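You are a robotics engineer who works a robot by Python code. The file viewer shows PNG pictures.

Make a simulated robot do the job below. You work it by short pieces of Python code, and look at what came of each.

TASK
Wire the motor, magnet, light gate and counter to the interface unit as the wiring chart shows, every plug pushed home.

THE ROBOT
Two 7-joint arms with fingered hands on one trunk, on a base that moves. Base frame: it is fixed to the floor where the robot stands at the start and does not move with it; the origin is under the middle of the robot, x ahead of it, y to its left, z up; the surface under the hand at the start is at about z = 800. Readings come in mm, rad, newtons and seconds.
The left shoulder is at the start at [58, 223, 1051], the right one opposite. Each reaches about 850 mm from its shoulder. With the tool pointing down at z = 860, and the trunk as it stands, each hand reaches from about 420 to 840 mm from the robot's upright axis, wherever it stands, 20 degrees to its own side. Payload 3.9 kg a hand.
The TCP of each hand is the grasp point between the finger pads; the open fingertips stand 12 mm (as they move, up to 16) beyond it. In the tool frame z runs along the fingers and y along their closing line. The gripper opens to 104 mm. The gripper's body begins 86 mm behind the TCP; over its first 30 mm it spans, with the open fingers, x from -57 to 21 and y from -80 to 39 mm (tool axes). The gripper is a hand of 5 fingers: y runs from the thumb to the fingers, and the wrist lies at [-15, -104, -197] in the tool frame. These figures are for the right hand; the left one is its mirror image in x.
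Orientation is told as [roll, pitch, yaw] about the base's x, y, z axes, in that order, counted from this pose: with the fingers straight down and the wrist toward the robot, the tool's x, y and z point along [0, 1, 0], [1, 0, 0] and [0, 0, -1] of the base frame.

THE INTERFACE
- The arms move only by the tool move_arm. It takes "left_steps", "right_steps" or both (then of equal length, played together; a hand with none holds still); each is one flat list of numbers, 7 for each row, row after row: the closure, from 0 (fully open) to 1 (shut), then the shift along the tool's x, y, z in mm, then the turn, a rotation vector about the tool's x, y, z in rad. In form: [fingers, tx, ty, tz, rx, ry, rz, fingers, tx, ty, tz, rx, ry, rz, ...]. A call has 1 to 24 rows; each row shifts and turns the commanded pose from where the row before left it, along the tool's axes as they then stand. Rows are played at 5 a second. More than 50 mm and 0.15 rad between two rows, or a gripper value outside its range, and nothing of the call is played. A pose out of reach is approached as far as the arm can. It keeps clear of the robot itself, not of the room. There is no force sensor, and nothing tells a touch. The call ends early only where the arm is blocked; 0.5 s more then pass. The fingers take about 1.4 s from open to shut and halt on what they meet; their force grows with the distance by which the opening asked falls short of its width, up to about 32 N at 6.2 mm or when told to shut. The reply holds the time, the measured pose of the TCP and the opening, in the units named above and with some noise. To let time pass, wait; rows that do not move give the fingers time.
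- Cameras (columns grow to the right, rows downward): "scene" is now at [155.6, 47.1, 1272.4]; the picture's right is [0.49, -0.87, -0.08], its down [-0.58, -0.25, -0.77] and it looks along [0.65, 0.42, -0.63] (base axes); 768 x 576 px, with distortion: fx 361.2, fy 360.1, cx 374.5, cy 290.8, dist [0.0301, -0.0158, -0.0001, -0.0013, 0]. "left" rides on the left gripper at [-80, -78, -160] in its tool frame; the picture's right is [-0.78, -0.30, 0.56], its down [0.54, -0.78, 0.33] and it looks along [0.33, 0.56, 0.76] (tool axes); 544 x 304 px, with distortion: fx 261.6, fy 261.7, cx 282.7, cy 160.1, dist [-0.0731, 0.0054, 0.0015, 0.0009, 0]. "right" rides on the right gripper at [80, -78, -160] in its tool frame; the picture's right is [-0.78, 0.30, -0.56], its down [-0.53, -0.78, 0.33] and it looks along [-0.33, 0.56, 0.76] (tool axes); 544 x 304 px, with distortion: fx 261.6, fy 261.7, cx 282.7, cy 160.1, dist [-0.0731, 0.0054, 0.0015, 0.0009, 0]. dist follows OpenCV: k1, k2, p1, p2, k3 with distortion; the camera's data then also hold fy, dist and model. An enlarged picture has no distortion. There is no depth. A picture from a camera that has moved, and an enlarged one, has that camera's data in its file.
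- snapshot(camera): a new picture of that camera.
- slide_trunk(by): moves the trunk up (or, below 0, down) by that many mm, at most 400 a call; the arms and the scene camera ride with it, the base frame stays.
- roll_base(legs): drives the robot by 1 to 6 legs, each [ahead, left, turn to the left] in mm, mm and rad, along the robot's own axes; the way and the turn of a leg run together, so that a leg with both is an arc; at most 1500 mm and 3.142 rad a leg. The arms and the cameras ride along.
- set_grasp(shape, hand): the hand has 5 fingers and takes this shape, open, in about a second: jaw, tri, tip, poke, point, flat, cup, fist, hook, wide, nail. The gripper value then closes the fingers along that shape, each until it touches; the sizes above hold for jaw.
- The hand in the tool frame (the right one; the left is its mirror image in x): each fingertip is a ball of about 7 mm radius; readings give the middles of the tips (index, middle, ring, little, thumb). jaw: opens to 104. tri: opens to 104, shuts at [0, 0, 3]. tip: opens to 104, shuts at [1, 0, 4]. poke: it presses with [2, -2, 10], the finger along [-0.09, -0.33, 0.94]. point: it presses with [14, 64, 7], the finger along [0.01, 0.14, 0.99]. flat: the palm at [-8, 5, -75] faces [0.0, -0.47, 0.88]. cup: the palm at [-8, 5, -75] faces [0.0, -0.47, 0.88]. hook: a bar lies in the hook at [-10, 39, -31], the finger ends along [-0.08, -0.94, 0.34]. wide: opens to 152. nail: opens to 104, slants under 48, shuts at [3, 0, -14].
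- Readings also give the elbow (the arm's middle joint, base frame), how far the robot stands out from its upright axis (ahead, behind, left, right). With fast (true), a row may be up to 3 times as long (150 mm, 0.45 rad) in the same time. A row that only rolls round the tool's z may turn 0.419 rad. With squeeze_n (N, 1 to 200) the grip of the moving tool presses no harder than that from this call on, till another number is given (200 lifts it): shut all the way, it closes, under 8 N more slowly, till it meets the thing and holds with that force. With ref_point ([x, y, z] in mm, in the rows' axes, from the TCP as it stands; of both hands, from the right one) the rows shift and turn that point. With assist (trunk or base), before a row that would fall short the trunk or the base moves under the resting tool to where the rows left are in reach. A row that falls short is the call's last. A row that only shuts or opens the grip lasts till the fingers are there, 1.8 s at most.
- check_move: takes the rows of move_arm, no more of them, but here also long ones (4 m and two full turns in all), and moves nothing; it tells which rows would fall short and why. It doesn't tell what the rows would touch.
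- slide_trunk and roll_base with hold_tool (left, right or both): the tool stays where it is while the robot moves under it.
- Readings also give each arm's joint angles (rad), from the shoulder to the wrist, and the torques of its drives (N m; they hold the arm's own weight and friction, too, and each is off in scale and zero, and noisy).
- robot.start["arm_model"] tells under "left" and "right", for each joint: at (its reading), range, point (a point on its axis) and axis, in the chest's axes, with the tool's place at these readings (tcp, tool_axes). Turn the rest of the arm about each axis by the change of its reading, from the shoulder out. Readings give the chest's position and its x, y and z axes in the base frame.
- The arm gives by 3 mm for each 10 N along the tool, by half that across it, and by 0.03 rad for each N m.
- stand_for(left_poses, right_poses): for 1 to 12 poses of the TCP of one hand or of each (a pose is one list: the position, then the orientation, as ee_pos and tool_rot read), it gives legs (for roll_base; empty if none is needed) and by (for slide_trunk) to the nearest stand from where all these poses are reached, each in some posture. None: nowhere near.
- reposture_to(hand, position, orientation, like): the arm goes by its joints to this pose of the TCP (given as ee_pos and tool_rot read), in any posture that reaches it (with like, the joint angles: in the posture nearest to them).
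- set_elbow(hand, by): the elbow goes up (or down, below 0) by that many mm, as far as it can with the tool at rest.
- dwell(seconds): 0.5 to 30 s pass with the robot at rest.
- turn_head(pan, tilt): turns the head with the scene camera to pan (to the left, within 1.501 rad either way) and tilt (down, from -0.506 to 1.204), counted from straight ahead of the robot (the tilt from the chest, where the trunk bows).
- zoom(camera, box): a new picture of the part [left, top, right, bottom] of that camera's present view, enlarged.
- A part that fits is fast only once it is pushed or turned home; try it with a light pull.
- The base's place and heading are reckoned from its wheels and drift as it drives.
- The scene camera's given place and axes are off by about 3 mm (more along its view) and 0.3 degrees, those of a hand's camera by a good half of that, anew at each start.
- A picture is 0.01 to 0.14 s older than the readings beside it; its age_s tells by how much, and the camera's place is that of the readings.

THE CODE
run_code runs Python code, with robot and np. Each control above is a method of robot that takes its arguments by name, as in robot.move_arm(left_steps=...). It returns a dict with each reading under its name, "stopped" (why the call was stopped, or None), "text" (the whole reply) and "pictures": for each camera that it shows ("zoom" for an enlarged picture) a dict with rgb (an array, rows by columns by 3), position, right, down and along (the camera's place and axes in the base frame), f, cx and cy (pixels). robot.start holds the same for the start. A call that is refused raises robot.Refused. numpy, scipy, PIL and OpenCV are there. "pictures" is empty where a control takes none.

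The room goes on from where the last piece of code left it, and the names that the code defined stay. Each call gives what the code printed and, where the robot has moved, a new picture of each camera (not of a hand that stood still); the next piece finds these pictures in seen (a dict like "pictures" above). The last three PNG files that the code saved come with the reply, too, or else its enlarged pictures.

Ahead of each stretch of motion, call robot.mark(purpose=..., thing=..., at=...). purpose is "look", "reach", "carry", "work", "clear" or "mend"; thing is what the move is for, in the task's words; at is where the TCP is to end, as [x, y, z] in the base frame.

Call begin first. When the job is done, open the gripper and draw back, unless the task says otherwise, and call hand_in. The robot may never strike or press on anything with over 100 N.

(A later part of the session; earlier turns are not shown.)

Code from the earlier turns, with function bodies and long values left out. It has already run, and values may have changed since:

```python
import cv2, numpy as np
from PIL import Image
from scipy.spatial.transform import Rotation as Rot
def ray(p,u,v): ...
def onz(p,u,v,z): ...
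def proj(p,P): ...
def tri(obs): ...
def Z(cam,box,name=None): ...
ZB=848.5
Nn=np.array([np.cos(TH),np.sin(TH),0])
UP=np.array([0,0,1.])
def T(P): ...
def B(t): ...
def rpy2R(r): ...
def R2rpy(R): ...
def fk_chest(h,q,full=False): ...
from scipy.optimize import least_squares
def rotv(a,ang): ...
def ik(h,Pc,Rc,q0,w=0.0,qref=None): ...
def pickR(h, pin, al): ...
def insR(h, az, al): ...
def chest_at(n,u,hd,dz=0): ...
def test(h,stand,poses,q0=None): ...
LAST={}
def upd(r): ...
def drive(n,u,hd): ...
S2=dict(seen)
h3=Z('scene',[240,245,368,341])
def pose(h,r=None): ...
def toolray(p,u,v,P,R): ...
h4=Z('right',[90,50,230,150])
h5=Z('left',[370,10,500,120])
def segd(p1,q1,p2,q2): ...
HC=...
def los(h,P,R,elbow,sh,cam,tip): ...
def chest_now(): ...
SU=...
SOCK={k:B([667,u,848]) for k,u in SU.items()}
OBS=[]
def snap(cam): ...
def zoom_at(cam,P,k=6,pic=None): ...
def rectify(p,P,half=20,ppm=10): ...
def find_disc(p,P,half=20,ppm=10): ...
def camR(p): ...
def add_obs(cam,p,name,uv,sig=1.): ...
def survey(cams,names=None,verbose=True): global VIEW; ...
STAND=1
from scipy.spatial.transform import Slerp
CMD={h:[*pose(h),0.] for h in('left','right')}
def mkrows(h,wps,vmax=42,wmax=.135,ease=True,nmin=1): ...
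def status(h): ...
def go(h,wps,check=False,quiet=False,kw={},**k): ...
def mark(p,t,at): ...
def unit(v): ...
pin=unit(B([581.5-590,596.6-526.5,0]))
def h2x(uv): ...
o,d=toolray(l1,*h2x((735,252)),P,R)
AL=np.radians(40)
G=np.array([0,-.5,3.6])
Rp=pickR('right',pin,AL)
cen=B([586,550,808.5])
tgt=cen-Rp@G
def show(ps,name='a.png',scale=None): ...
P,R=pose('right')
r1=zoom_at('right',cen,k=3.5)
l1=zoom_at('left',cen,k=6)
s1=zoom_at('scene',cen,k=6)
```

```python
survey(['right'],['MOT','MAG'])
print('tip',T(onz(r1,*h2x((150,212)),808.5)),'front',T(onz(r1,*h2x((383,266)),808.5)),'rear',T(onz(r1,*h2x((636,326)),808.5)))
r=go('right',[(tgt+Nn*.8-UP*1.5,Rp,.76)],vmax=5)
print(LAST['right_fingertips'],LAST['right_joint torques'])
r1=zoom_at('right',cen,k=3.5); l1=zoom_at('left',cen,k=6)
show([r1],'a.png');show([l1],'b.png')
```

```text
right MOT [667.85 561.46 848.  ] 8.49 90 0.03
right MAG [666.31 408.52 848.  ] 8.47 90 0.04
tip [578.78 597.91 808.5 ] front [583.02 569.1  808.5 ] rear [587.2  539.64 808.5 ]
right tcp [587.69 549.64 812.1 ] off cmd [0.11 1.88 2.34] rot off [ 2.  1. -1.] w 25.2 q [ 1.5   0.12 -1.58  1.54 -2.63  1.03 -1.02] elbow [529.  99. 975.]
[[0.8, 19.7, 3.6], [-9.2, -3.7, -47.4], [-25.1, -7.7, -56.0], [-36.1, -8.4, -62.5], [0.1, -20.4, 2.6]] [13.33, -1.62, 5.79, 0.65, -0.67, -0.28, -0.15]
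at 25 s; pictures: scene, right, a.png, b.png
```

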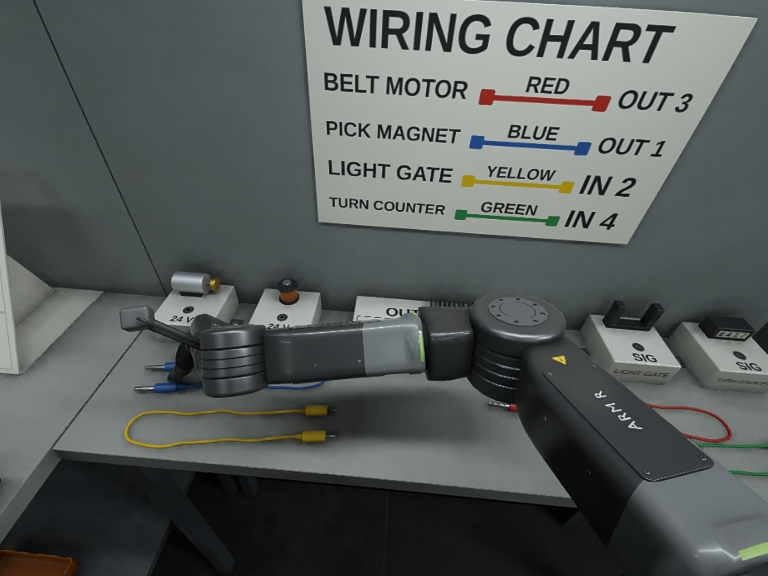

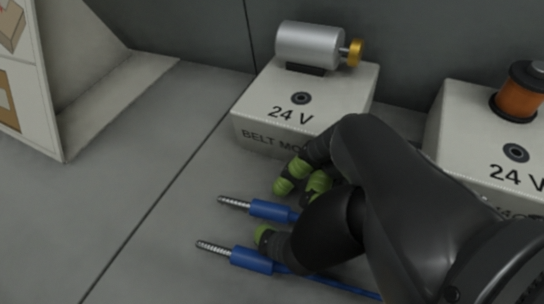

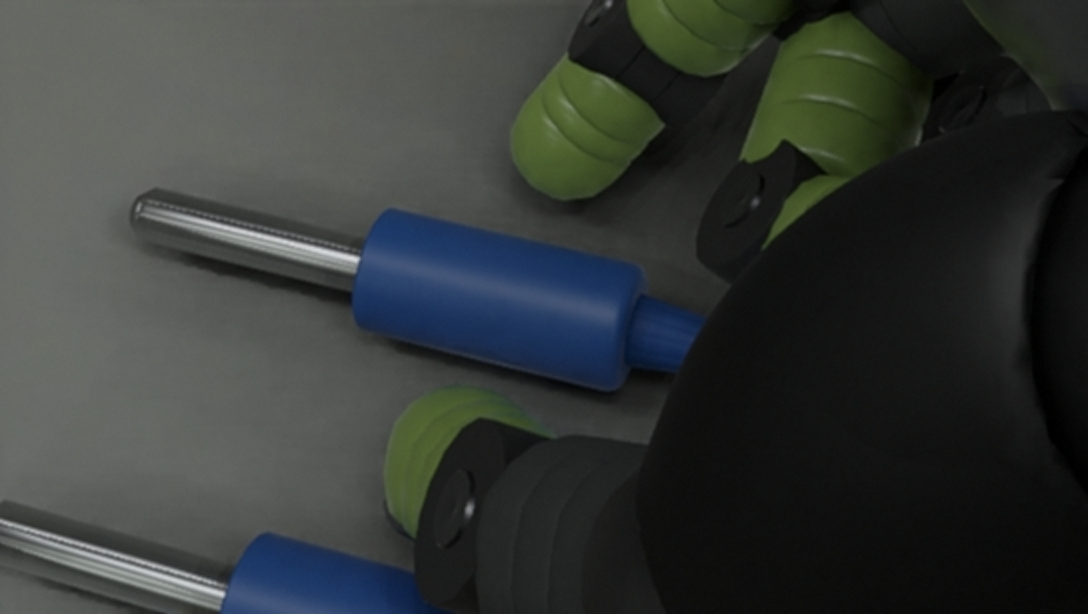

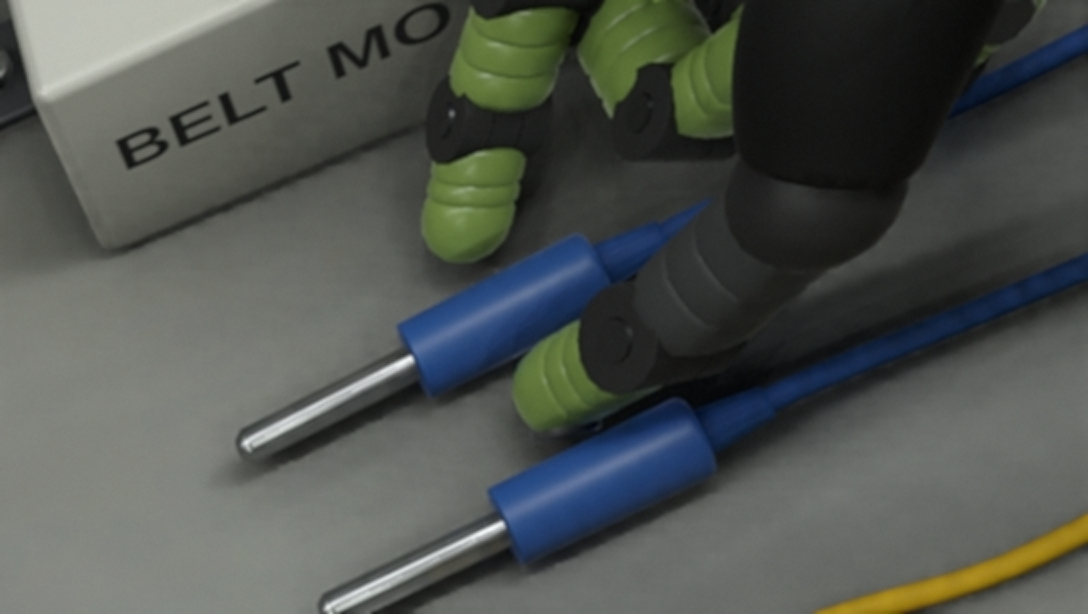

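```python
survey(['right'],['MOT','MAG'])
CAMS=['scene','right','left']; SK=list(SU)
CAL={c:np.zeros(6) for c in CAMS}; STX={}
def fix(cam,p):
    q=dict(p); R=camR(p); c=CAL[cam]; q['position']=np.array(p['position'])+R@c[:3]; R2=R@Rot.from_rotvec(c[3:]).as_matrix()
    q['right'],q['down'],q['along']=R2.T; return q
def ba(verbose=True):
    global SOCK,ZB
    stands=sorted({o['stand'] for o in OBS}); ref=1
    oth=[s_ for s_ in stands if s_!=ref]
    def unpack(x):
        cal={c:x[6*i:6*i+6]*[1,1,1,1e-3,1e-3,1e-3] for i,c in enumerate(CAMS)}
        n0,sl,z=x[18:21]; us=dict(zip(SK,x[21:33])); tr={ref:np.zeros(6)}
        for i,s_ in enumerate(oth): tr[s_]=x[33+6*i:39+6*i]
        def S(k,s_):
            P=B([n0+sl*1e-3*(us[k]-150),us[k],z]); t=tr[s_]; c=B([666,150,848])
            return c+Rot.from_rotvec(t[3:]*1e-3).apply(P-c)+t[:3]
        return cal,S,tr
    def res(x,parts=False):
        cal,S,tr=unpack(x); out=[]; dR={c:Rot.from_rotvec(cal[c][3:]).as_matrix() for c in CAMS}; cache={}
        for o in OBS:
            key=(o['name'],o['stand'])
            if key not in cache: cache[key]=S(*key)
            v=dR[o['cam']].T@(o['R'].T@(cache[key]-o['pos'])-cal[o['cam']][:3])
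            out.append((v[:2]-o['xy']*v[2])/np.hypot(.12,.0004*v[2])/o['sig']*(np.hypot(.12,.0004*v[2]) if parts else 1))
        if parts: return np.array(out)
        pr=[x[0:6]/[2.5,2.5,4,4,4,4],x[6:12]/[1.5,1.5,2.2,2.3,2.3,2.3],x[12:18]/[1.5,1.5,2.2,2.3,2.3,2.3],(x[21:33]-np.array(list(SU.values())))/50]
        for s_ in oth: pr.append(tr[s_]/[20,20,.3,.3,.3,30])
        return np.r_[np.ravel(out),np.concatenate(pr)]
    x0=np.r_[np.zeros(18),667,0,848,list(SU.values()),np.zeros(6*len(oth))]
    f=least_squares(res,x0,loss='soft_l1',f_scale=2.); cal,S,tr=unpack(f.x); CAL.update(cal)
    sd=np.sqrt(np.diag(np.linalg.inv(f.jac.T@f.jac)))
    if STAND in tr: SOCK={k:S(k,STAND) for k in SK}
    ZB=f.x[20]
    if verbose:
        for i,c in enumerate(CAMS): print(c,f.x[6*i:6*i+6],'sd',sd[6*i:6*i+6])
        print('row',f.x[18:21],sd[18:21],'u',f.x[21:33]); print({k:v.round(1) for k,v in tr.items()})
        e=res(f.x,True)
        for v in sorted({(o['view'],o['cam']) for o in OBS})[-14:]:
            m=[i for i,o in enumerate(OBS) if (o['view'],o['cam'])==v]; print(v,len(m),e[m].mean(0),np.abs(e[m]).max().round(2))
ba()
Q,e=tri([(fix('scene',h3),157,406),(fix('right',h4),179,164),(fix('left',h5),141,231),(fix('right',r1),*h2x((134,212))),(fix('left',l1),*h2x((240,450))),(fix('scene',s1),211,292)]); print(T(Q),np.round(e,2))
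```

```text
right MOT [667.68 562.04 848.  ] 8.49 90 0.03
right MAG [665.93 409.07 848.  ] 8.46 90 0.04
scene [ 0.75 -0.57 -6.61 -1.17 -3.06  1.8 ] sd [1.06 1.03 0.77 1.61 1.35 0.89]
right [ 1.92 -0.55 -2.87 -1.05  1.03  0.37] sd [0.72 0.59 0.79 1.2  1.24 0.69]
left [ 0.94  1.22  0.73 -0.61  1.84  0.89] sd [1.02 1.04 1.03 1.91 1.97 1.26]
row [665.28   9.49 848.56] [0.97 1.   1.13] u [ 559.79  404.87  264.98  226.    187.04  148.18   92.18   53.19   14.31  -24.67 -164.55 -319.31]
{1: array([0., 0., 0., 0., 0., 0.]), 0: array([-1.4,  3.6,  0.2, -0.1, -0. ,  5.8])}
(1, 'left') 1 [ 0.08 -0.1 ] 0.1
(1, 'right') 4 [-0.03 -0.01] 0.15
(1, 'scene') 10 [0. 0.] 0.13
(2, 'left') 5 [-0.01  0.07] 0.33
(2, 'right') 4 [0.03 0.  ] 0.09
(2, 'scene') 12 [ 0. -0.] 0.1
(3, 'left') 1 [-0.   -0.14] 0.14
(3, 'scene') 2 [-0.02 -0.05] 0.07
(4, 'scene') 2 [-0.01  0.05] 0.07
(5, 'right') 2 [-0.29  0.  ] 0.32
(6, 'right') 2 [0.28 0.01] 0.28
[578.74 595.82 809.41] [0.17 0.61 0.77 0.6  0.63 0.59]
at 25 s; pictures: 117_zoom.png, 118_zoom.png
```

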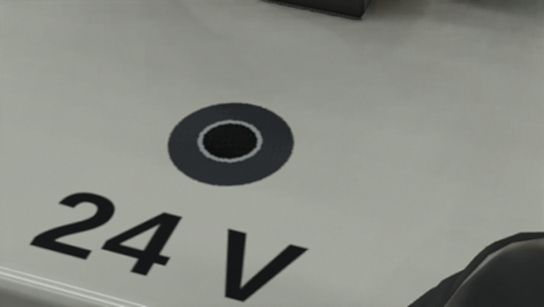

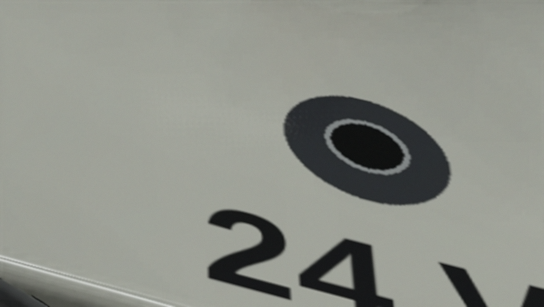

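```python
def grip(h,g,sq=None,n=1):
    kw={} if sq is None else dict(squeeze_n=sq)
    r=upd(robot.move_arm(**{h+'_steps':[g,0,0,0,0,0,0]*n},**kw)); CMD[h][2]=g; return r
mark('reach','blue lead, first plug',CMD['right'][0])
r=grip('right',1.,7); status('right'); print(LAST['right_fingertips'])
r=grip('right',1.,30); status('right'); print(LAST['right_fingertips'])
r1=zoom_at('right',cen,k=3.5); l1=zoom_at('left',cen,k=6)
show([r1],'a.png');show([l1],'b.png')
```

```text
right tcp [587.7  549.42 811.7 ] off cmd [0.12 1.66 1.94] rot off [ 2.  4. -1.] w 9.0 q [ 1.5   0.12 -1.58  1.54 -2.63  1.03 -1.02] elbow [532.  95. 973.]
[[1.1, 10.4, 3.8], [-9.2, -3.7, -47.4], [-25.1, -7.7, -56.0], [-36.1, -8.4, -62.5], [1.0, -14.6, 3.0]]
right tcp [587.37 549.67 811.6 ] off cmd [-0.2   1.91  1.84] rot off [2. 4. 1.] w 7.2 q [ 1.5   0.12 -1.58  1.54 -2.63  1.03 -1.02] elbow [531.  96. 975.]
[[1.3, 8.9, 3.9], [-8.9, -2.5, -52.6], [-25.1, -6.5, -61.1], [-36.1, -7.6, -65.8], [2.3, -11.7, 2.1]]
at 26 s; pictures: scene, right, a.png, b.png
```

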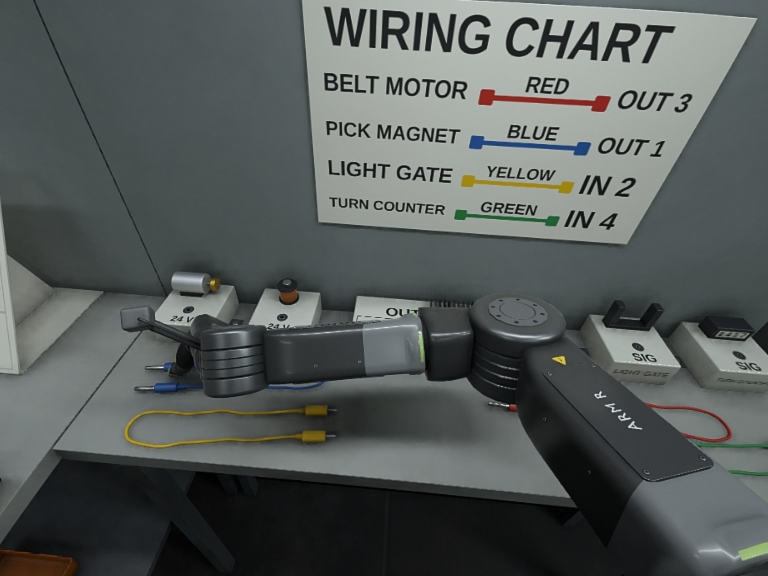

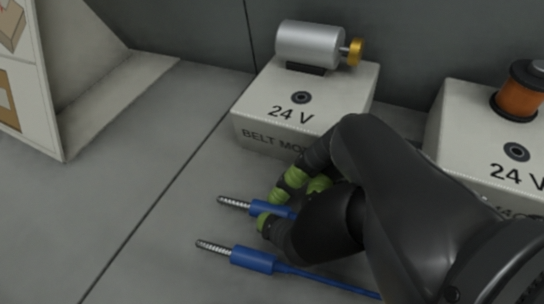

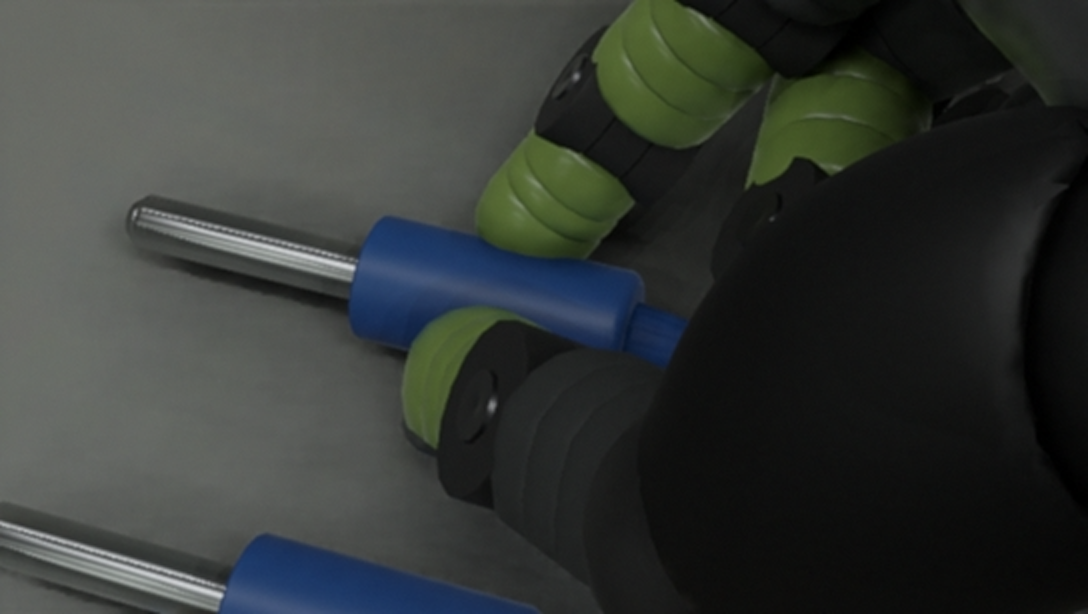

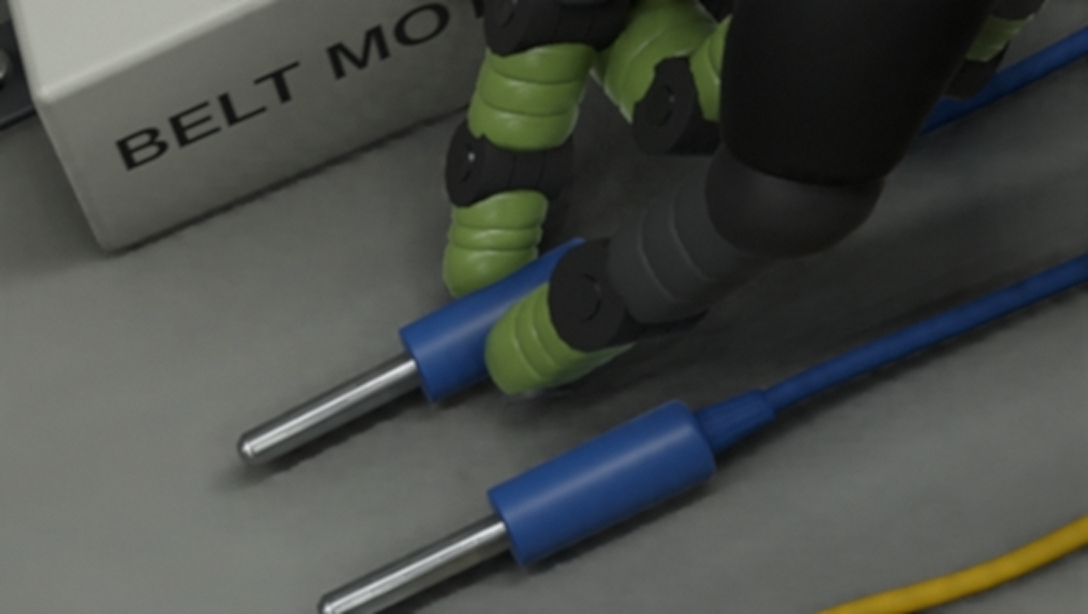

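```python
P,R=pose('right')
ZP=809.4
tipW=onz(fix('right',r1),*h2x((128,219)),ZP); frW=onz(fix('right',r1),*h2x((366,272)),ZP); reW=onz(fix('right',r1),*h2x((634,334)),ZP)
print(T(tipW),T(frW),T(reW),np.linalg.norm(tipW-frW),np.linalg.norm(reW-frW))
print('left says',T(onz(fix('left',l1),*h2x((241,453)),ZP)))
TIP=R.T@(tipW-P); AX=R.T@unit(tipW-reW); print(TIP,AX,np.degrees(np.arctan2(AX[2],AX[0])))
PLUG={'big':dict(lp=29.,rp=3.15,lb=30.5,rb=7.),'small':dict(lp=13.5,rp=1.9,lb=30.5,rb=7.)}
def overlay(p,tip,ax,kind='big',sc=2,extra=[]):
    m=PLUG[kind]; im=cv2.resize(np.ascontiguousarray(p['rgb']),None,fx=sc,fy=sc,interpolation=cv2.INTER_CUBIC)
    def px(Q): return tuple(np.round(((proj(p,Q)+.5)*sc-.5)*16).astype(int))
    v=unit(tip-p['position']); a=unit(np.cross(ax,v)); b=np.cross(ax,a)
    for s0,s1_,r_ in [(1.5,m['lp'],m['rp']),(m['lp'],m['lp']+m['lb'],m['rb'])]:
        for sg in(1,-1):
            for t in np.arange(s0,s1_,2.): cv2.circle(im,px(tip-ax*t+a*sg*r_),16,(255,255,0),-1,cv2.LINE_AA,4)
        for s_ in (s0,s1_):
            for t in np.linspace(0,6.283,24): cv2.circle(im,px(tip-ax*s_+r_*(a*np.cos(t)+b*np.sin(t))),12,(255,128,0),-1,cv2.LINE_AA,4)
    cv2.circle(im,px(tip),32,(255,0,255),-1,cv2.LINE_AA,4)
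    for Q in extra: cv2.circle(im,px(Q),32,(0,255,255),-1,cv2.LINE_AA,4)
    return im
a0=overlay(fix('right',r1),tipW,R@AX)
mark('carry','blue lead, first plug',CMD['right'][0]+UP*40)
r=go('right',[(CMD['right'][0]+UP*40,CMD['right'][1],1.)],vmax=12)
P,R=pose('right'); print(LAST['right_fingertips'])
def views(h,kind,cams,k=None,extra=[],at=None):
    P,R=pose(h); out={}
    for c,nm in zip(cams,'abc'):
        p=zoom_at(c,P+R@(TIP-AX*(20 if kind=='big' else 12)) if at is None else at,k=(k or 3.5) if c==h else 6)
        if p is None: print(c,'not in view'); continue
        p=fix(c,p); out[c]=p
        Image.fromarray(overlay(p,P+R@TIP,R@AX,kind,sc=2,extra=extra)).save(nm+'.png')
    return out
V=views('right','big',['right','left','scene'])
```

```text
[577.86 596.61 809.4 ] [582.17 567.86 809.4 ] [586.46 537.44 809.4 ] 29.07602435726351 30.71657081857768
left says [577.71 596.26 809.4 ]
[35.04 -3.73 32.52] [ 0.76 -0.02  0.65] 40.22421637180528
right tcp [589.32 547.86 851.3 ] off cmd [1.74 0.1  1.54] rot off [ 0.  1. -4.] w 8.2 q [ 1.57  0.13 -1.54  1.57 -2.54  1.08 -1.05] elbow [538.  93. 995.]
[[1.3, 8.9, 3.9], [-8.6, -3.1, -59.0], [-24.9, -3.2, -65.3], [-37.8, -5.2, -70.6], [0.0, -13.2, 3.0]]
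at 28 s; pictures: scene, right, a.png, b.png, c.png
```

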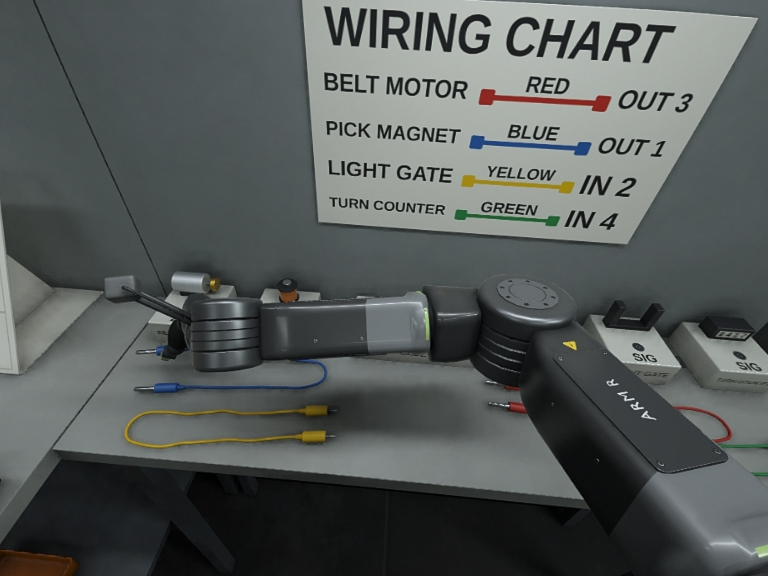

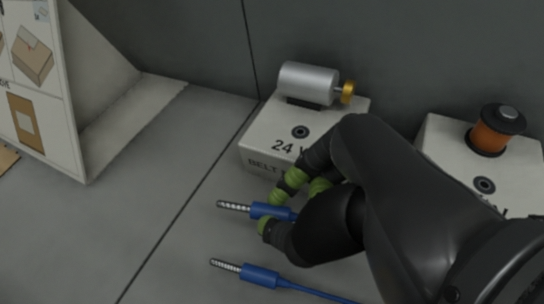

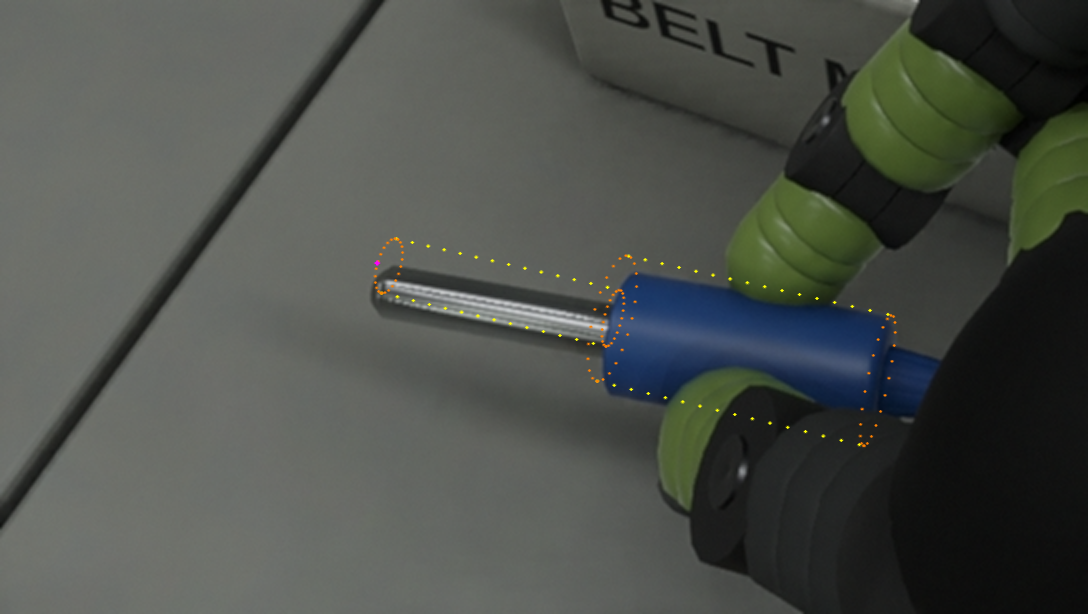

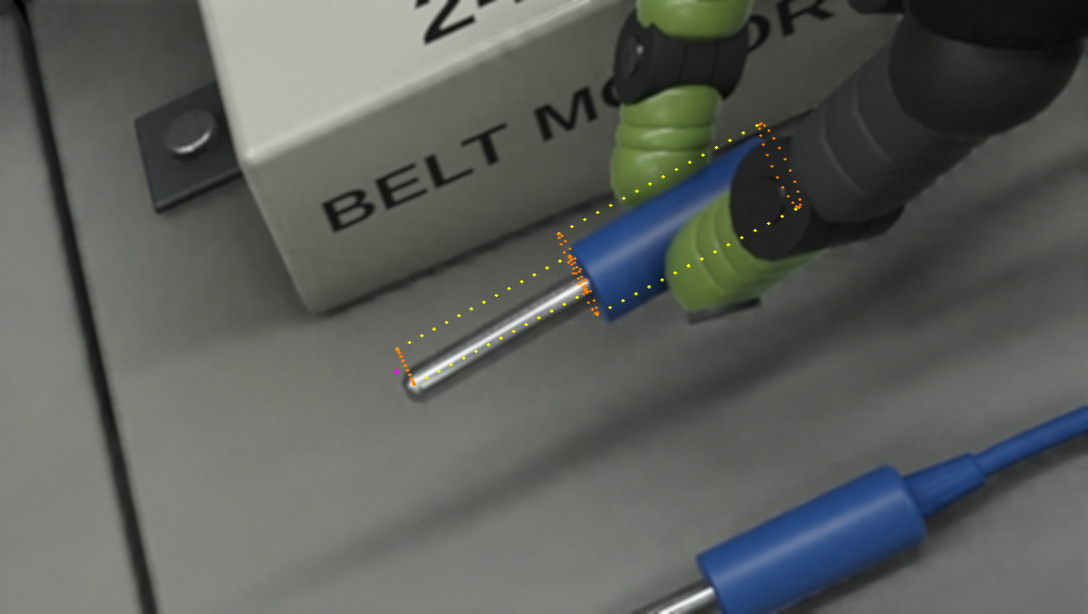

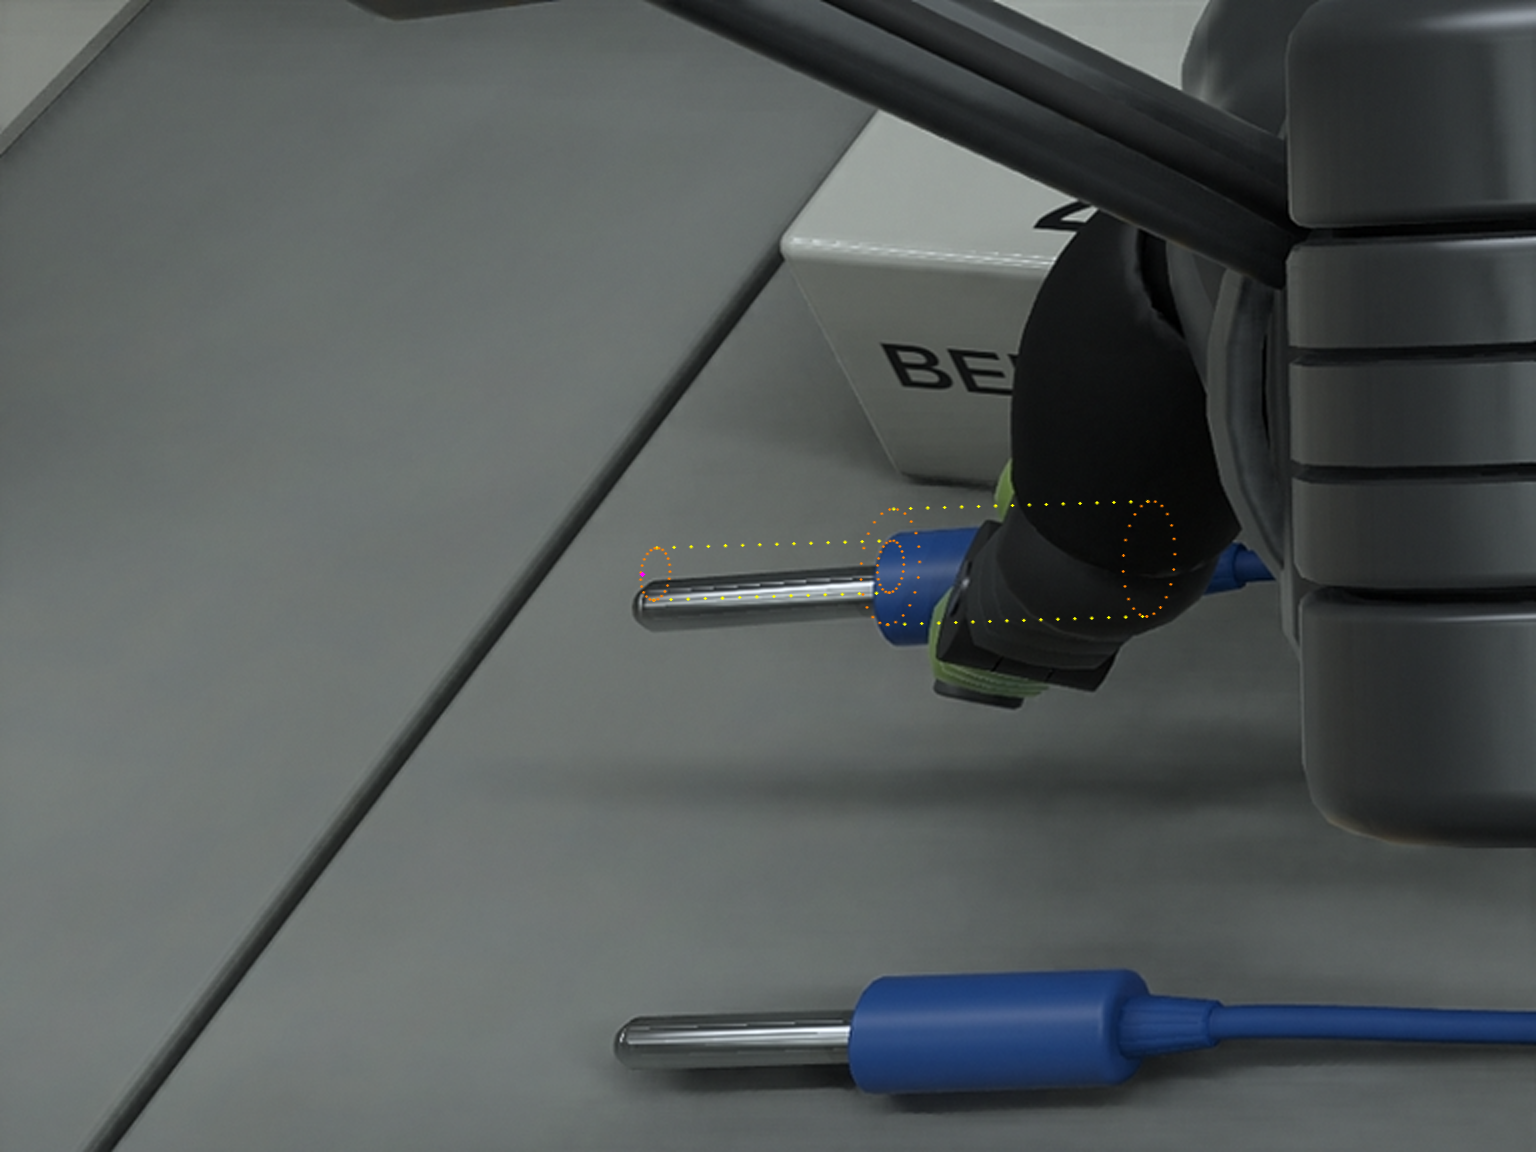

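```python
def plugfit(h,V,tips,axpts):
    # tips: pixel of the tip; axpts: further pixels anywhere on the plug's axis (2x pictures)
    global TIP,AX
    P,R=pose(h); G0=P+R@(TIP-AX*45)
    def res(x):
        t=x[:3]; a=unit(R@AX+x[3:6]); out=[]
        for c,uv in tips.items():
            o,d=ray(V[c],*h2x(uv)); out+=list(np.cross(t-o,d))
        for c,l in axpts.items():
            for uv in l:
                o,d=ray(V[c],*h2x(uv)); out.append((t-o)@unit(np.cross(a,d)))
        out+=list(np.cross(G0-t,a)*.15); out.append(x[3:6]@(R@AX))
        return np.array(out)
    f=least_squares(res,np.r_[P+R@TIP,0,0,0]); TIP=R.T@(f.x[:3]-P); AX=R.T@unit(R@AX+f.x[3:6])
    print('TIP',TIP,'AX',AX,'slant',np.degrees(np.arctan2(AX[2],abs(AX[0]))).round(1),'side',np.degrees(np.arcsin(AX[1])).round(1),'at pinch',TIP-AX*((TIP-G)@AX),'res',f.fun.round(2))
plugfit('right',V,dict(right=(372,289),left=(407,392),scene=(634,607)),dict(right=[(615,326),(890,376)],left=[(588,288)],scene=[(880,592),(1240,562)]))
def align(h,az,al=None):
    al=np.arctan2(AX[2],abs(AX[0])); R=insR(h,az,al); a=R@AX; v=np.cross(a,-UP); s_=np.linalg.norm(v)
    return (rotv(v,np.arcsin(s_)) if s_>1e-9 else np.eye(3))@R
def over(k,R,hgt): return SOCK[k]+UP*hgt-R@TIP
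C,CA=chest_now(); q=np.array(LAST['right_joint angles']); cs=snap('scene')['position']
for k in ('OUT1','MAG'):
  for az in (.5,.3,0,-.3,-.6,-.9):
    Ri=align('right',az); Pp=over(k,Ri,4)
    q_,e,m=ik('right',CA.T@(Pp-C),CA.T@Ri,[2,0,-2,1.5,-2.4,.8,-2.4],w=0.3); p_=C+fk_chest('right',q_,True)[2]@CA.T
    print(k,az,f'err {e:.0f} m {m:.2f}',q_,T(p_[3]).round(),'scene',np.round(los('right',Pp,Ri,p_[3],p_[1],cs,SOCK[k]+UP*3)),'left',np.round(los('right',Pp,Ri,p_[3],p_[1],V['left']['position'],SOCK[k]+UP*3)))
print(proj(S2['left'],SOCK['MAG']),proj(S2['left'],SOCK['OUT1']))
```

```text
TIP [33.56 -6.46 34.6 ] AX [ 0.79 -0.12  0.6 ] slant 37.5 side -6.8 at pinch [-2.6  -1.01  6.9 ] res [ 0.3  -0.34 -0.19 -0.29 -0.1  -0.24  0.11  0.31  0.37  0.67 -0.01 -0.44 -0.49  0.1  -0.57 -0.41 -0.25  0.  ]
OUT1 0.5 err 0 m 0.11 [ 2.27  0.93 -2.36  2.01 -2.76 -0.06 -2.87] [ 478. -166. 1145.] scene [  2. 131.] left [ 19. 196.]
OUT1 0.3 err 0 m 0.07 [ 2.1   0.97 -2.13  2.12 -2.67  0.29 -2.94] [ 483. -173. 1112.] scene [ -3. 105.] left [ 17. 185.]
OUT1 0 err 0 m 0.09 [ 1.89  0.91 -1.86  2.22 -2.77  0.8  -2.76] [ 503. -151. 1078.] scene [-9. 60.] left [ 14. 159.]
OUT1 -0.3 err 0 m 0.08 [ 1.99  0.69 -1.97  2.21 -2.78  1.2  -2.43] [ 528.  -88. 1110.] scene [-23.  10.] left [ 14. 123.]
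OUT1 -0.6 err 0 m 0.28 [ 2.14  0.42 -2.12  2.12 -2.58  1.45 -2.12] [ 531.   -6. 1162.] scene [-33. -29.] left [ 9. 77.]
OUT1 -0.9 err 0 m 0.39 [ 2.2   0.2  -2.18  1.94 -2.3   1.59 -1.94] [ 519.   62. 1185.] scene [ -1. -37.] left [-0. 24.]
MAG 0.5 err 0 m 0.17 [ 2.05  0.56 -2.09  1.8  -2.67  0.14 -2.83] [ 534.  -50. 1131.] scene [-1. 88.] left [ 10. 176.]
MAG 0.3 err 0 m 0.16 [ 1.97  0.55 -1.96  1.88 -2.7   0.47 -2.77] [ 540.  -43. 1109.] scene [-4. 56.] left [  7. 159.]
MAG 0 err 0 m 0.12 [ 1.98  0.41 -1.96  1.91 -2.74  0.88 -2.51] [ 544.    1. 1118.] scene [-23.   4.] left [  8. 124.]
MAG -0.3 err 0 m 0.25 [ 2.08  0.2  -2.05  1.84 -2.61  1.17 -2.27] [ 532.   68. 1150.] scene [-34. -37.] left [ 1. 80.]
MAG -0.6 err 0 m 0.41 [ 2.09  0.01 -2.06  1.67 -2.41  1.39 -2.15] [ 514.  127. 1156.] scene [  2. -42.] left [-7. 29.]
MAG -0.9 err 0 m 0.25 [ 2.05 -0.15 -2.05  1.41 -2.24  1.58 -2.12] [ 496.  175. 1141.] scene [ 15. -26.] left [-36. -26.]
[483.03  -1.29] [577.24 -40.05]
at 28 s; pictures: none, as the robot has not moved
```

```python
BOXES=[(445,740,-402,640,0,802.4),(740,800,-900,2000,0,2000),(630,733,-60,305,0,848.6),(630,733,353,455,0,848.6),(630,733,505,610,0,848.6),(630,733,-213,-112,0,848.6),(630,733,-370,-268,0,848.6),
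(695,730,385,425,0,892),(695,732,515,595,0,890),(700,732,85,160,0,866),(700,728,-200,-128,0,895),(698,730,-350,-290,0,880),(155,740,622,2000,0,802.4),(250,450,630,780,0,850),(556,740,773,1100,0,1150)]
def clear(h,path,skip_tips=True):
    m=np.array([1 if h=='right' else -1,1,1]); best=(1e9,)
    for j,(P,R,g) in enumerate(path):
        for i,(p,q,r_) in enumerate(HC):
            pts=np.array([T(P+R@(m*(np.array(p)*(1-t)+np.array(q)*t))) for t in (0,.5,1)])
            for b in BOXES:
                lo=np.array(b[0::2]);hi=np.array(b[1::2]); d=np.linalg.norm(np.maximum(0,np.maximum(lo-pts,pts-hi)),axis=1).min()-r_
                if d<best[0]: best=(round(float(d),1),j,i,b)
    return best
Ri=align('right',.35); Pt=over('OUT1',Ri,14)
R1=CMD['right'][1]; sl=Slerp([0,1],Rot.from_matrix([R1,Ri]))
wp=[(B([580,500,900]),sl(.25).as_matrix(),1.),(B([600,340,930]),sl(.75).as_matrix(),1.),(Pt+UP*10,Ri,1.),(Pt,Ri,1.)]
rows,path=mkrows('right',wp,vmax=30,wmax=.12)
print(len(rows),clear('right',path))
for P_,R_,g in path[::2]: print(T(P_).round(),T(P_+R_@TIP).round(),T(R_@AX))
go('right',wp,check=True,vmax=30,wmax=.12)
```

```text
20 (16.3, 0, 7, (630, 733, 505, 610, 0, 848.6))
[586. 543. 857.] [572. 589. 850.] [-0.27  0.96  0.01]
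[583. 524. 882.] [564. 567. 869.] [-0.39  0.91 -0.13]
[580. 501. 899.] [559. 540. 879.] [-0.47  0.83 -0.28]
[579. 473. 910.] [557. 507. 882.] [-0.52  0.73 -0.44]
[580. 438. 918.] [559. 467. 885.] [-0.53  0.61 -0.59]
[584. 401. 925.] [566. 423. 886.] [-0.49  0.49 -0.72]
[592. 364. 929.] [578. 381. 885.] [-0.42  0.35 -0.84]
[605. 330. 930.] [597. 341. 883.] [-0.31  0.23 -0.92]
[637. 288. 928.] [636. 294. 880.] [-0.17  0.11 -0.98]
[659. 263. 921.] [666. 265. 873.] [-0.01  0.   -1.  ]
20 rows
every row is in reach
right fingertips at the last pose, as now bent (base frame): [[499.0, 509.0, 910.0], [478.0, 467.0, 954.0], [484.0, 467.0, 971.0], [488.0, 467.0, 983.0], [514.0, 493.0, 908.0]]
at 28 s; pictures: scene
```

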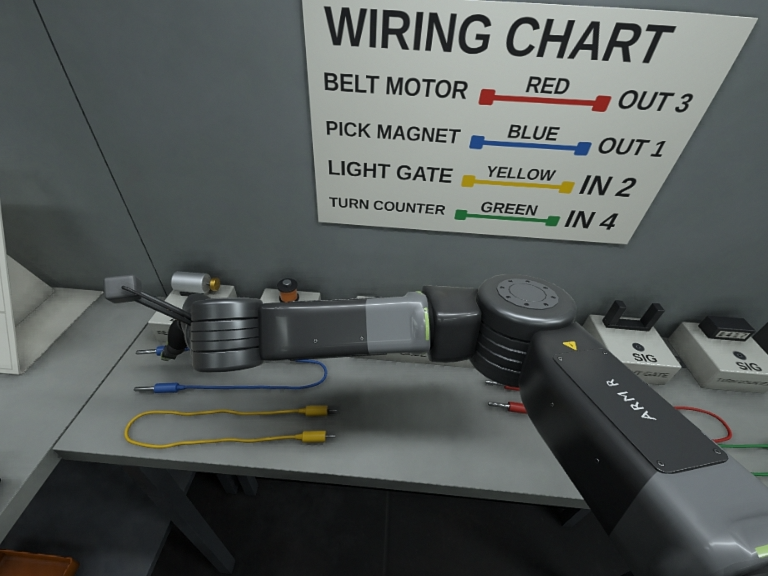

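```python
mark('carry','blue lead, first plug to OUT 1',Pt)
r=go('right',wp,vmax=30,wmax=.12)
print(LAST['right_fingertips'])
survey(['right'],['MAG','OUT1','OUT2','OUT3','OUT4','IN1','MOT'])
V=views('right','big',['right','scene'],extra=[SOCK['OUT1']],k=3)
```

```text
right tcp [657.75 263.39 911.9 ] off cmd [-1.73  0.12  1.23] rot off [-4.  1. -3.] w 8.1 q [ 2.27  0.94 -2.29  2.11 -2.73  0.18 -2.81] elbow [ 476. -170. 1144.]
[[0.7, 7.7, 4.2], [-8.6, -3.1, -59.0], [-24.9, -3.2, -65.3], [-37.8, -5.2, -70.6], [0.8, -13.3, 3.2]]
right MAG [668.1  404.39 848.56] 8.44 90 0.05
right OUT1 [666.42 265.55 848.56] 8.48 87 0.03
right OUT3 [665.6  188.58 848.56] 8.44 68 0.04
right MOT [669.84 558.56 848.56] 8.44 90 0.14
at 33 s; pictures: scene, right, a.png, b.png
```

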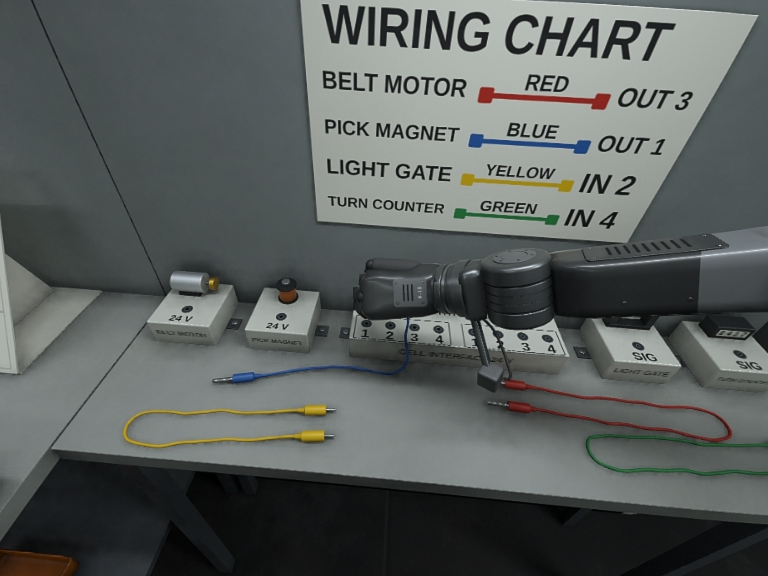

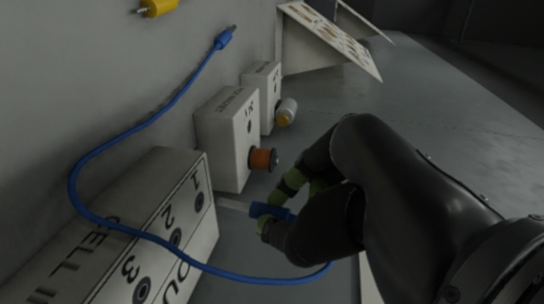

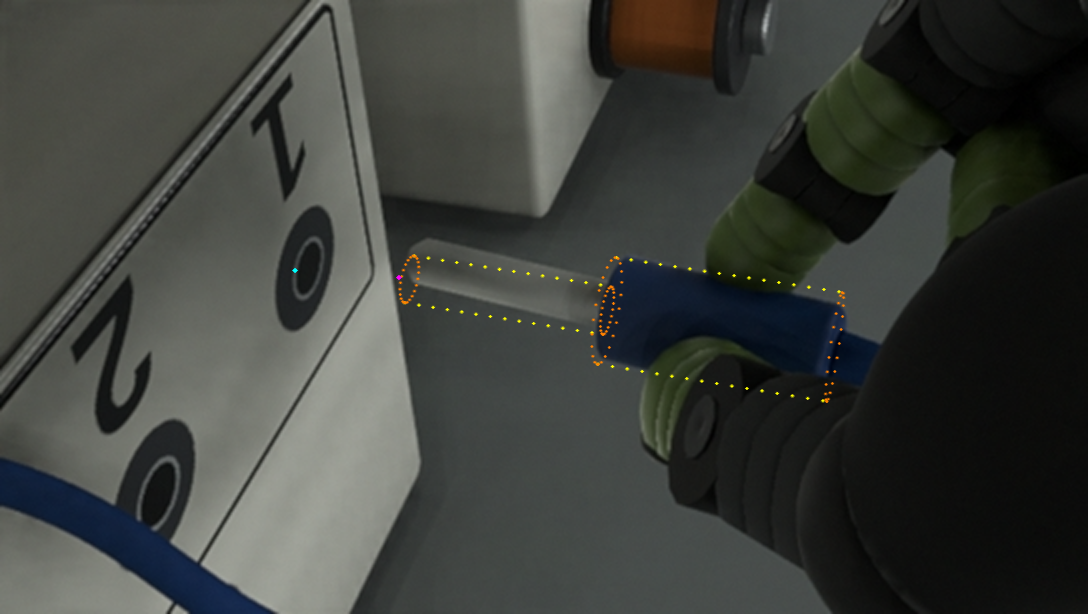

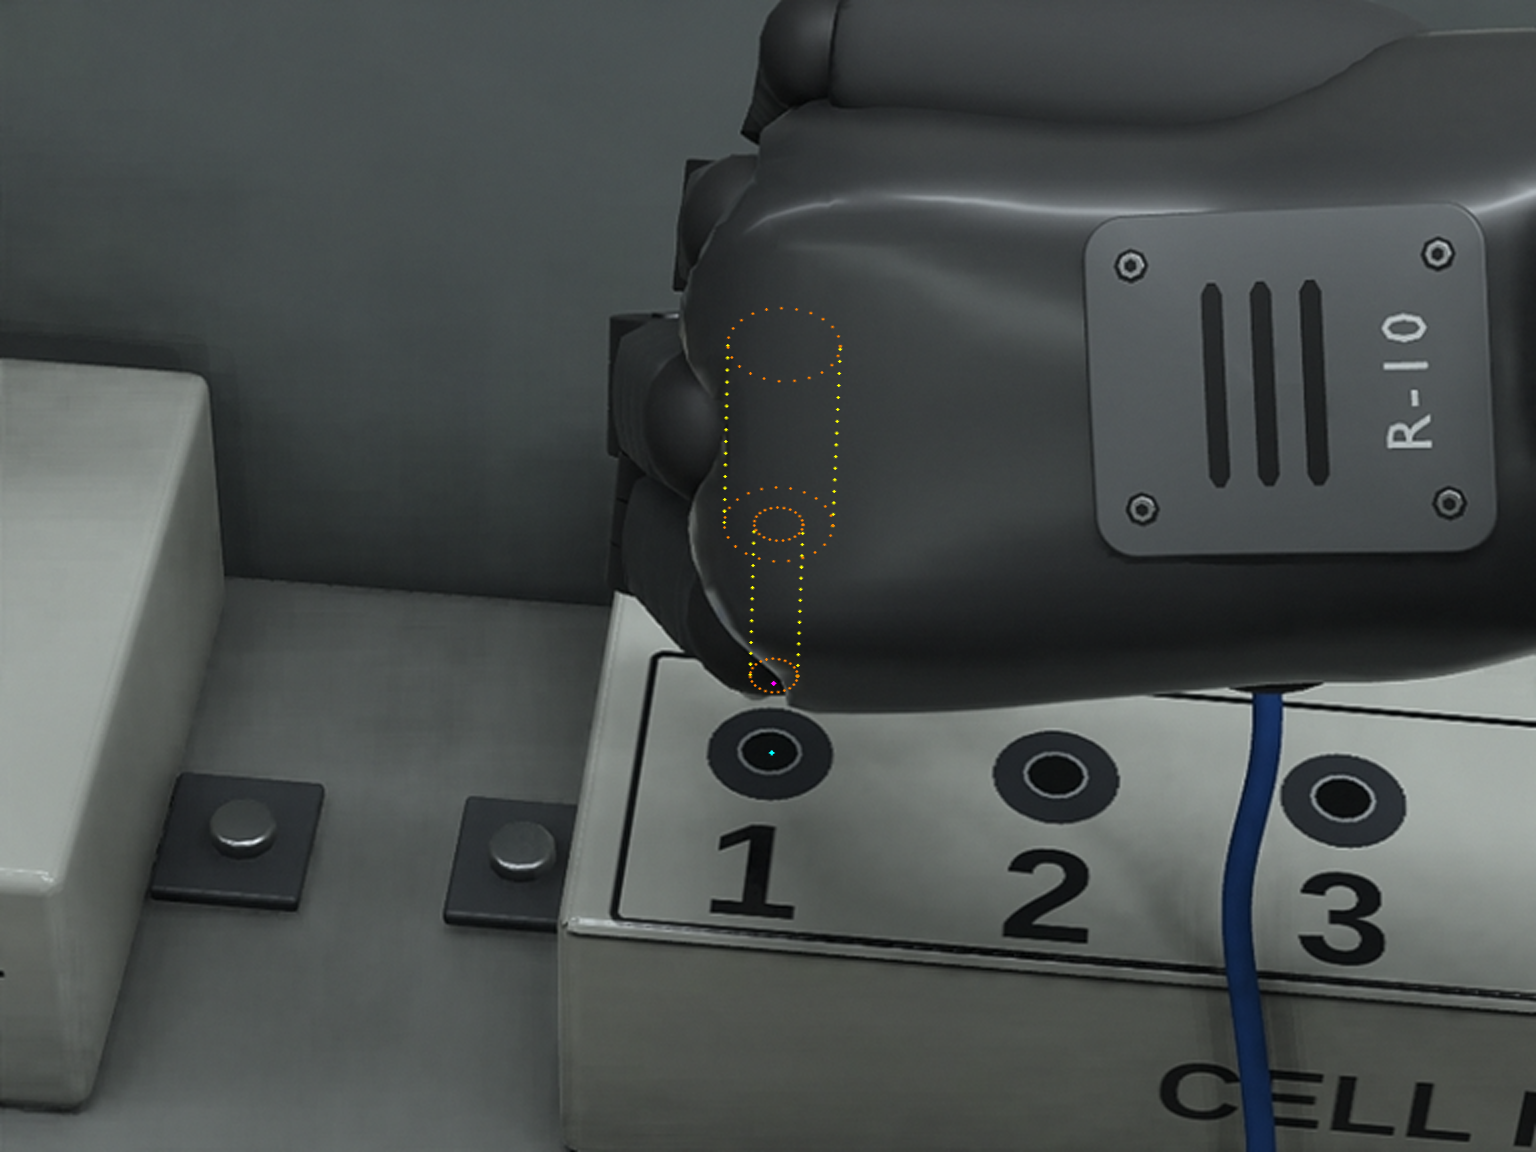

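```python
raw=V['right']; 
def unfix(cam,q,cal):
    p=dict(q); R2=np.column_stack([q['right'],q['down'],q['along']]); R=R2@Rot.from_rotvec(cal[3:]).as_matrix().T
    p['position']=q['position']-R@cal[:3]; p['right'],p['down'],p['along']=R.T; return p
old=CAL['right'].copy(); ba(); V['right']=fix('right',unfix('right',raw,old))
P,R=pose('right')
o,d=toolray(V['right'],*h2x((409,260)),P,R)
for t in (200,202,204,206,208,210,212): 
    q=o+d*t; a=unit(q-np.array([.7,-2.5,4])); print(t,q,np.linalg.norm(q-[.7,-2.5,4]).round(1),np.degrees(np.arctan2(a[2],a[0])).round(1),np.degrees(np.arcsin(a[1])).round(1),T(P+R@q-SOCK['OUT1']))
print('old',TIP,np.linalg.norm(TIP-o))
```

```text
scene [ 1.06 -1.36 -6.41 -1.67 -4.23  1.3 ] sd [0.84 0.97 0.57 1.57 1.32 0.79]
right [ 1.79 -0.82 -3.27 -0.52  0.92 -0.55] sd [0.37 0.25 0.26 0.81 0.67 0.55]
left [ 0.73  1.37  0.33 -0.52  1.94  0.04] sd [1.   0.96 0.96 1.89 1.96 1.17]
row [664.95   8.73 849.7 ] [0.27 0.77 0.32] u [ 559.86  405.37  265.54  226.66  187.62  149.04   93.18   54.27   15.47  -23.43 -163.09 -317.42]
{1: array([0., 0., 0., 0., 0., 0.]), 0: array([-1.6,  2.7,  0.3, -0.1, -0. ,  6. ])}
(1, 'left') 1 [ 0.08 -0.15] 0.15
(1, 'right') 4 [0.11 0.05] 0.18
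(1, 'scene') 10 [-0.01 -0.02] 0.17
(2, 'left') 5 [-0.01  0.09] 0.4
(2, 'right') 4 [ 0.03 -0.02] 0.1
(2, 'scene') 12 [0.03 0.02] 0.21
(3, 'left') 1 [-0.   -0.18] 0.18
(3, 'scene') 2 [-0.02 -0.08] 0.1
(4, 'scene') 2 [-0.07  0.07] 0.09
(5, 'right') 2 [-0.37  0.03] 0.47
(6, 'right') 2 [0.2  0.01] 0.29
(7, 'right') 4 [-0.19 -0.04] 0.65
200 [37.24 -9.37 19.09] 40.1 22.4 -9.9 [-13.85  -8.98  20.24]
202 [36.82 -8.69 20.92] 40.4 25.1 -8.8 [-12.51  -7.67  19.55]
204 [36.39 -8.   22.75] 40.7 27.7 -7.8 [-11.17  -6.36  18.85]
206 [35.97 -7.31 24.57] 41.1 30.3 -6.7 [-9.82 -5.05 18.16]
208 [35.54 -6.62 26.4 ] 41.6 32.7 -5.7 [-8.48 -3.75 17.46]
210 [35.12 -5.93 28.23] 42.2 35.2 -4.7 [-7.14 -2.44 16.77]
212 [34.69 -5.25 30.06] 42.9 37.5 -3.7 [-5.8  -1.13 16.07]
old [33.56 -6.46 34.6 ] 215.99184217960996
at 33 s; pictures: none, as the robot has not moved
```

```python
TIP=o+d*216.; AX=unit(TIP-np.array([-1.,-2.,5.5])); print(TIP,AX)
def servo(h,k,hgt,R=None,gain=1.,**kw):
    # move so that the measured tip comes to hgt over socket k
    P,Rm=pose(h); Rc=CMD[h][1]; R=Rc if R is None else R
    err=P+Rm@TIP-(CMD[h][0]+Rc@TIP)
    return go(h,[(SOCK[k]+UP*hgt-R@TIP-gain*err,R,CMD[h][2])],**kw)
def rel(h,k):
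    P,R=pose(h); print('tip-socket',T(P+R@TIP-SOCK[k]),'lean deg (n,u)',np.degrees(T(R@AX)[:2]))
Ri=align('right',.35)
mark('carry','blue lead, first plug to OUT 1',over('OUT1',Ri,4))
r=servo('right','OUT1',4,Ri,gain=.6,vmax=6)
rel('right','OUT1')
V=views('right','big',['right','scene'],extra=[SOCK['OUT1']],k=5,at=SOCK['OUT1']+UP*14)
```

```text
[33.84 -3.87 33.72] [ 0.78 -0.04  0.63]
right tcp [661.11 266.96 902.8 ] off cmd [-0.7   1.31  2.19] rot off [ 0. -1. -3.] w 7.9 q [ 2.33  0.85 -2.37  2.08 -2.69  0.19 -2.82] elbow [ 480. -148. 1164.]
tip-socket [0.46 1.3  5.47] lean deg (n,u) [ 0.07 -0.02]
at 34 s; pictures: scene, right, a.png, b.png
```

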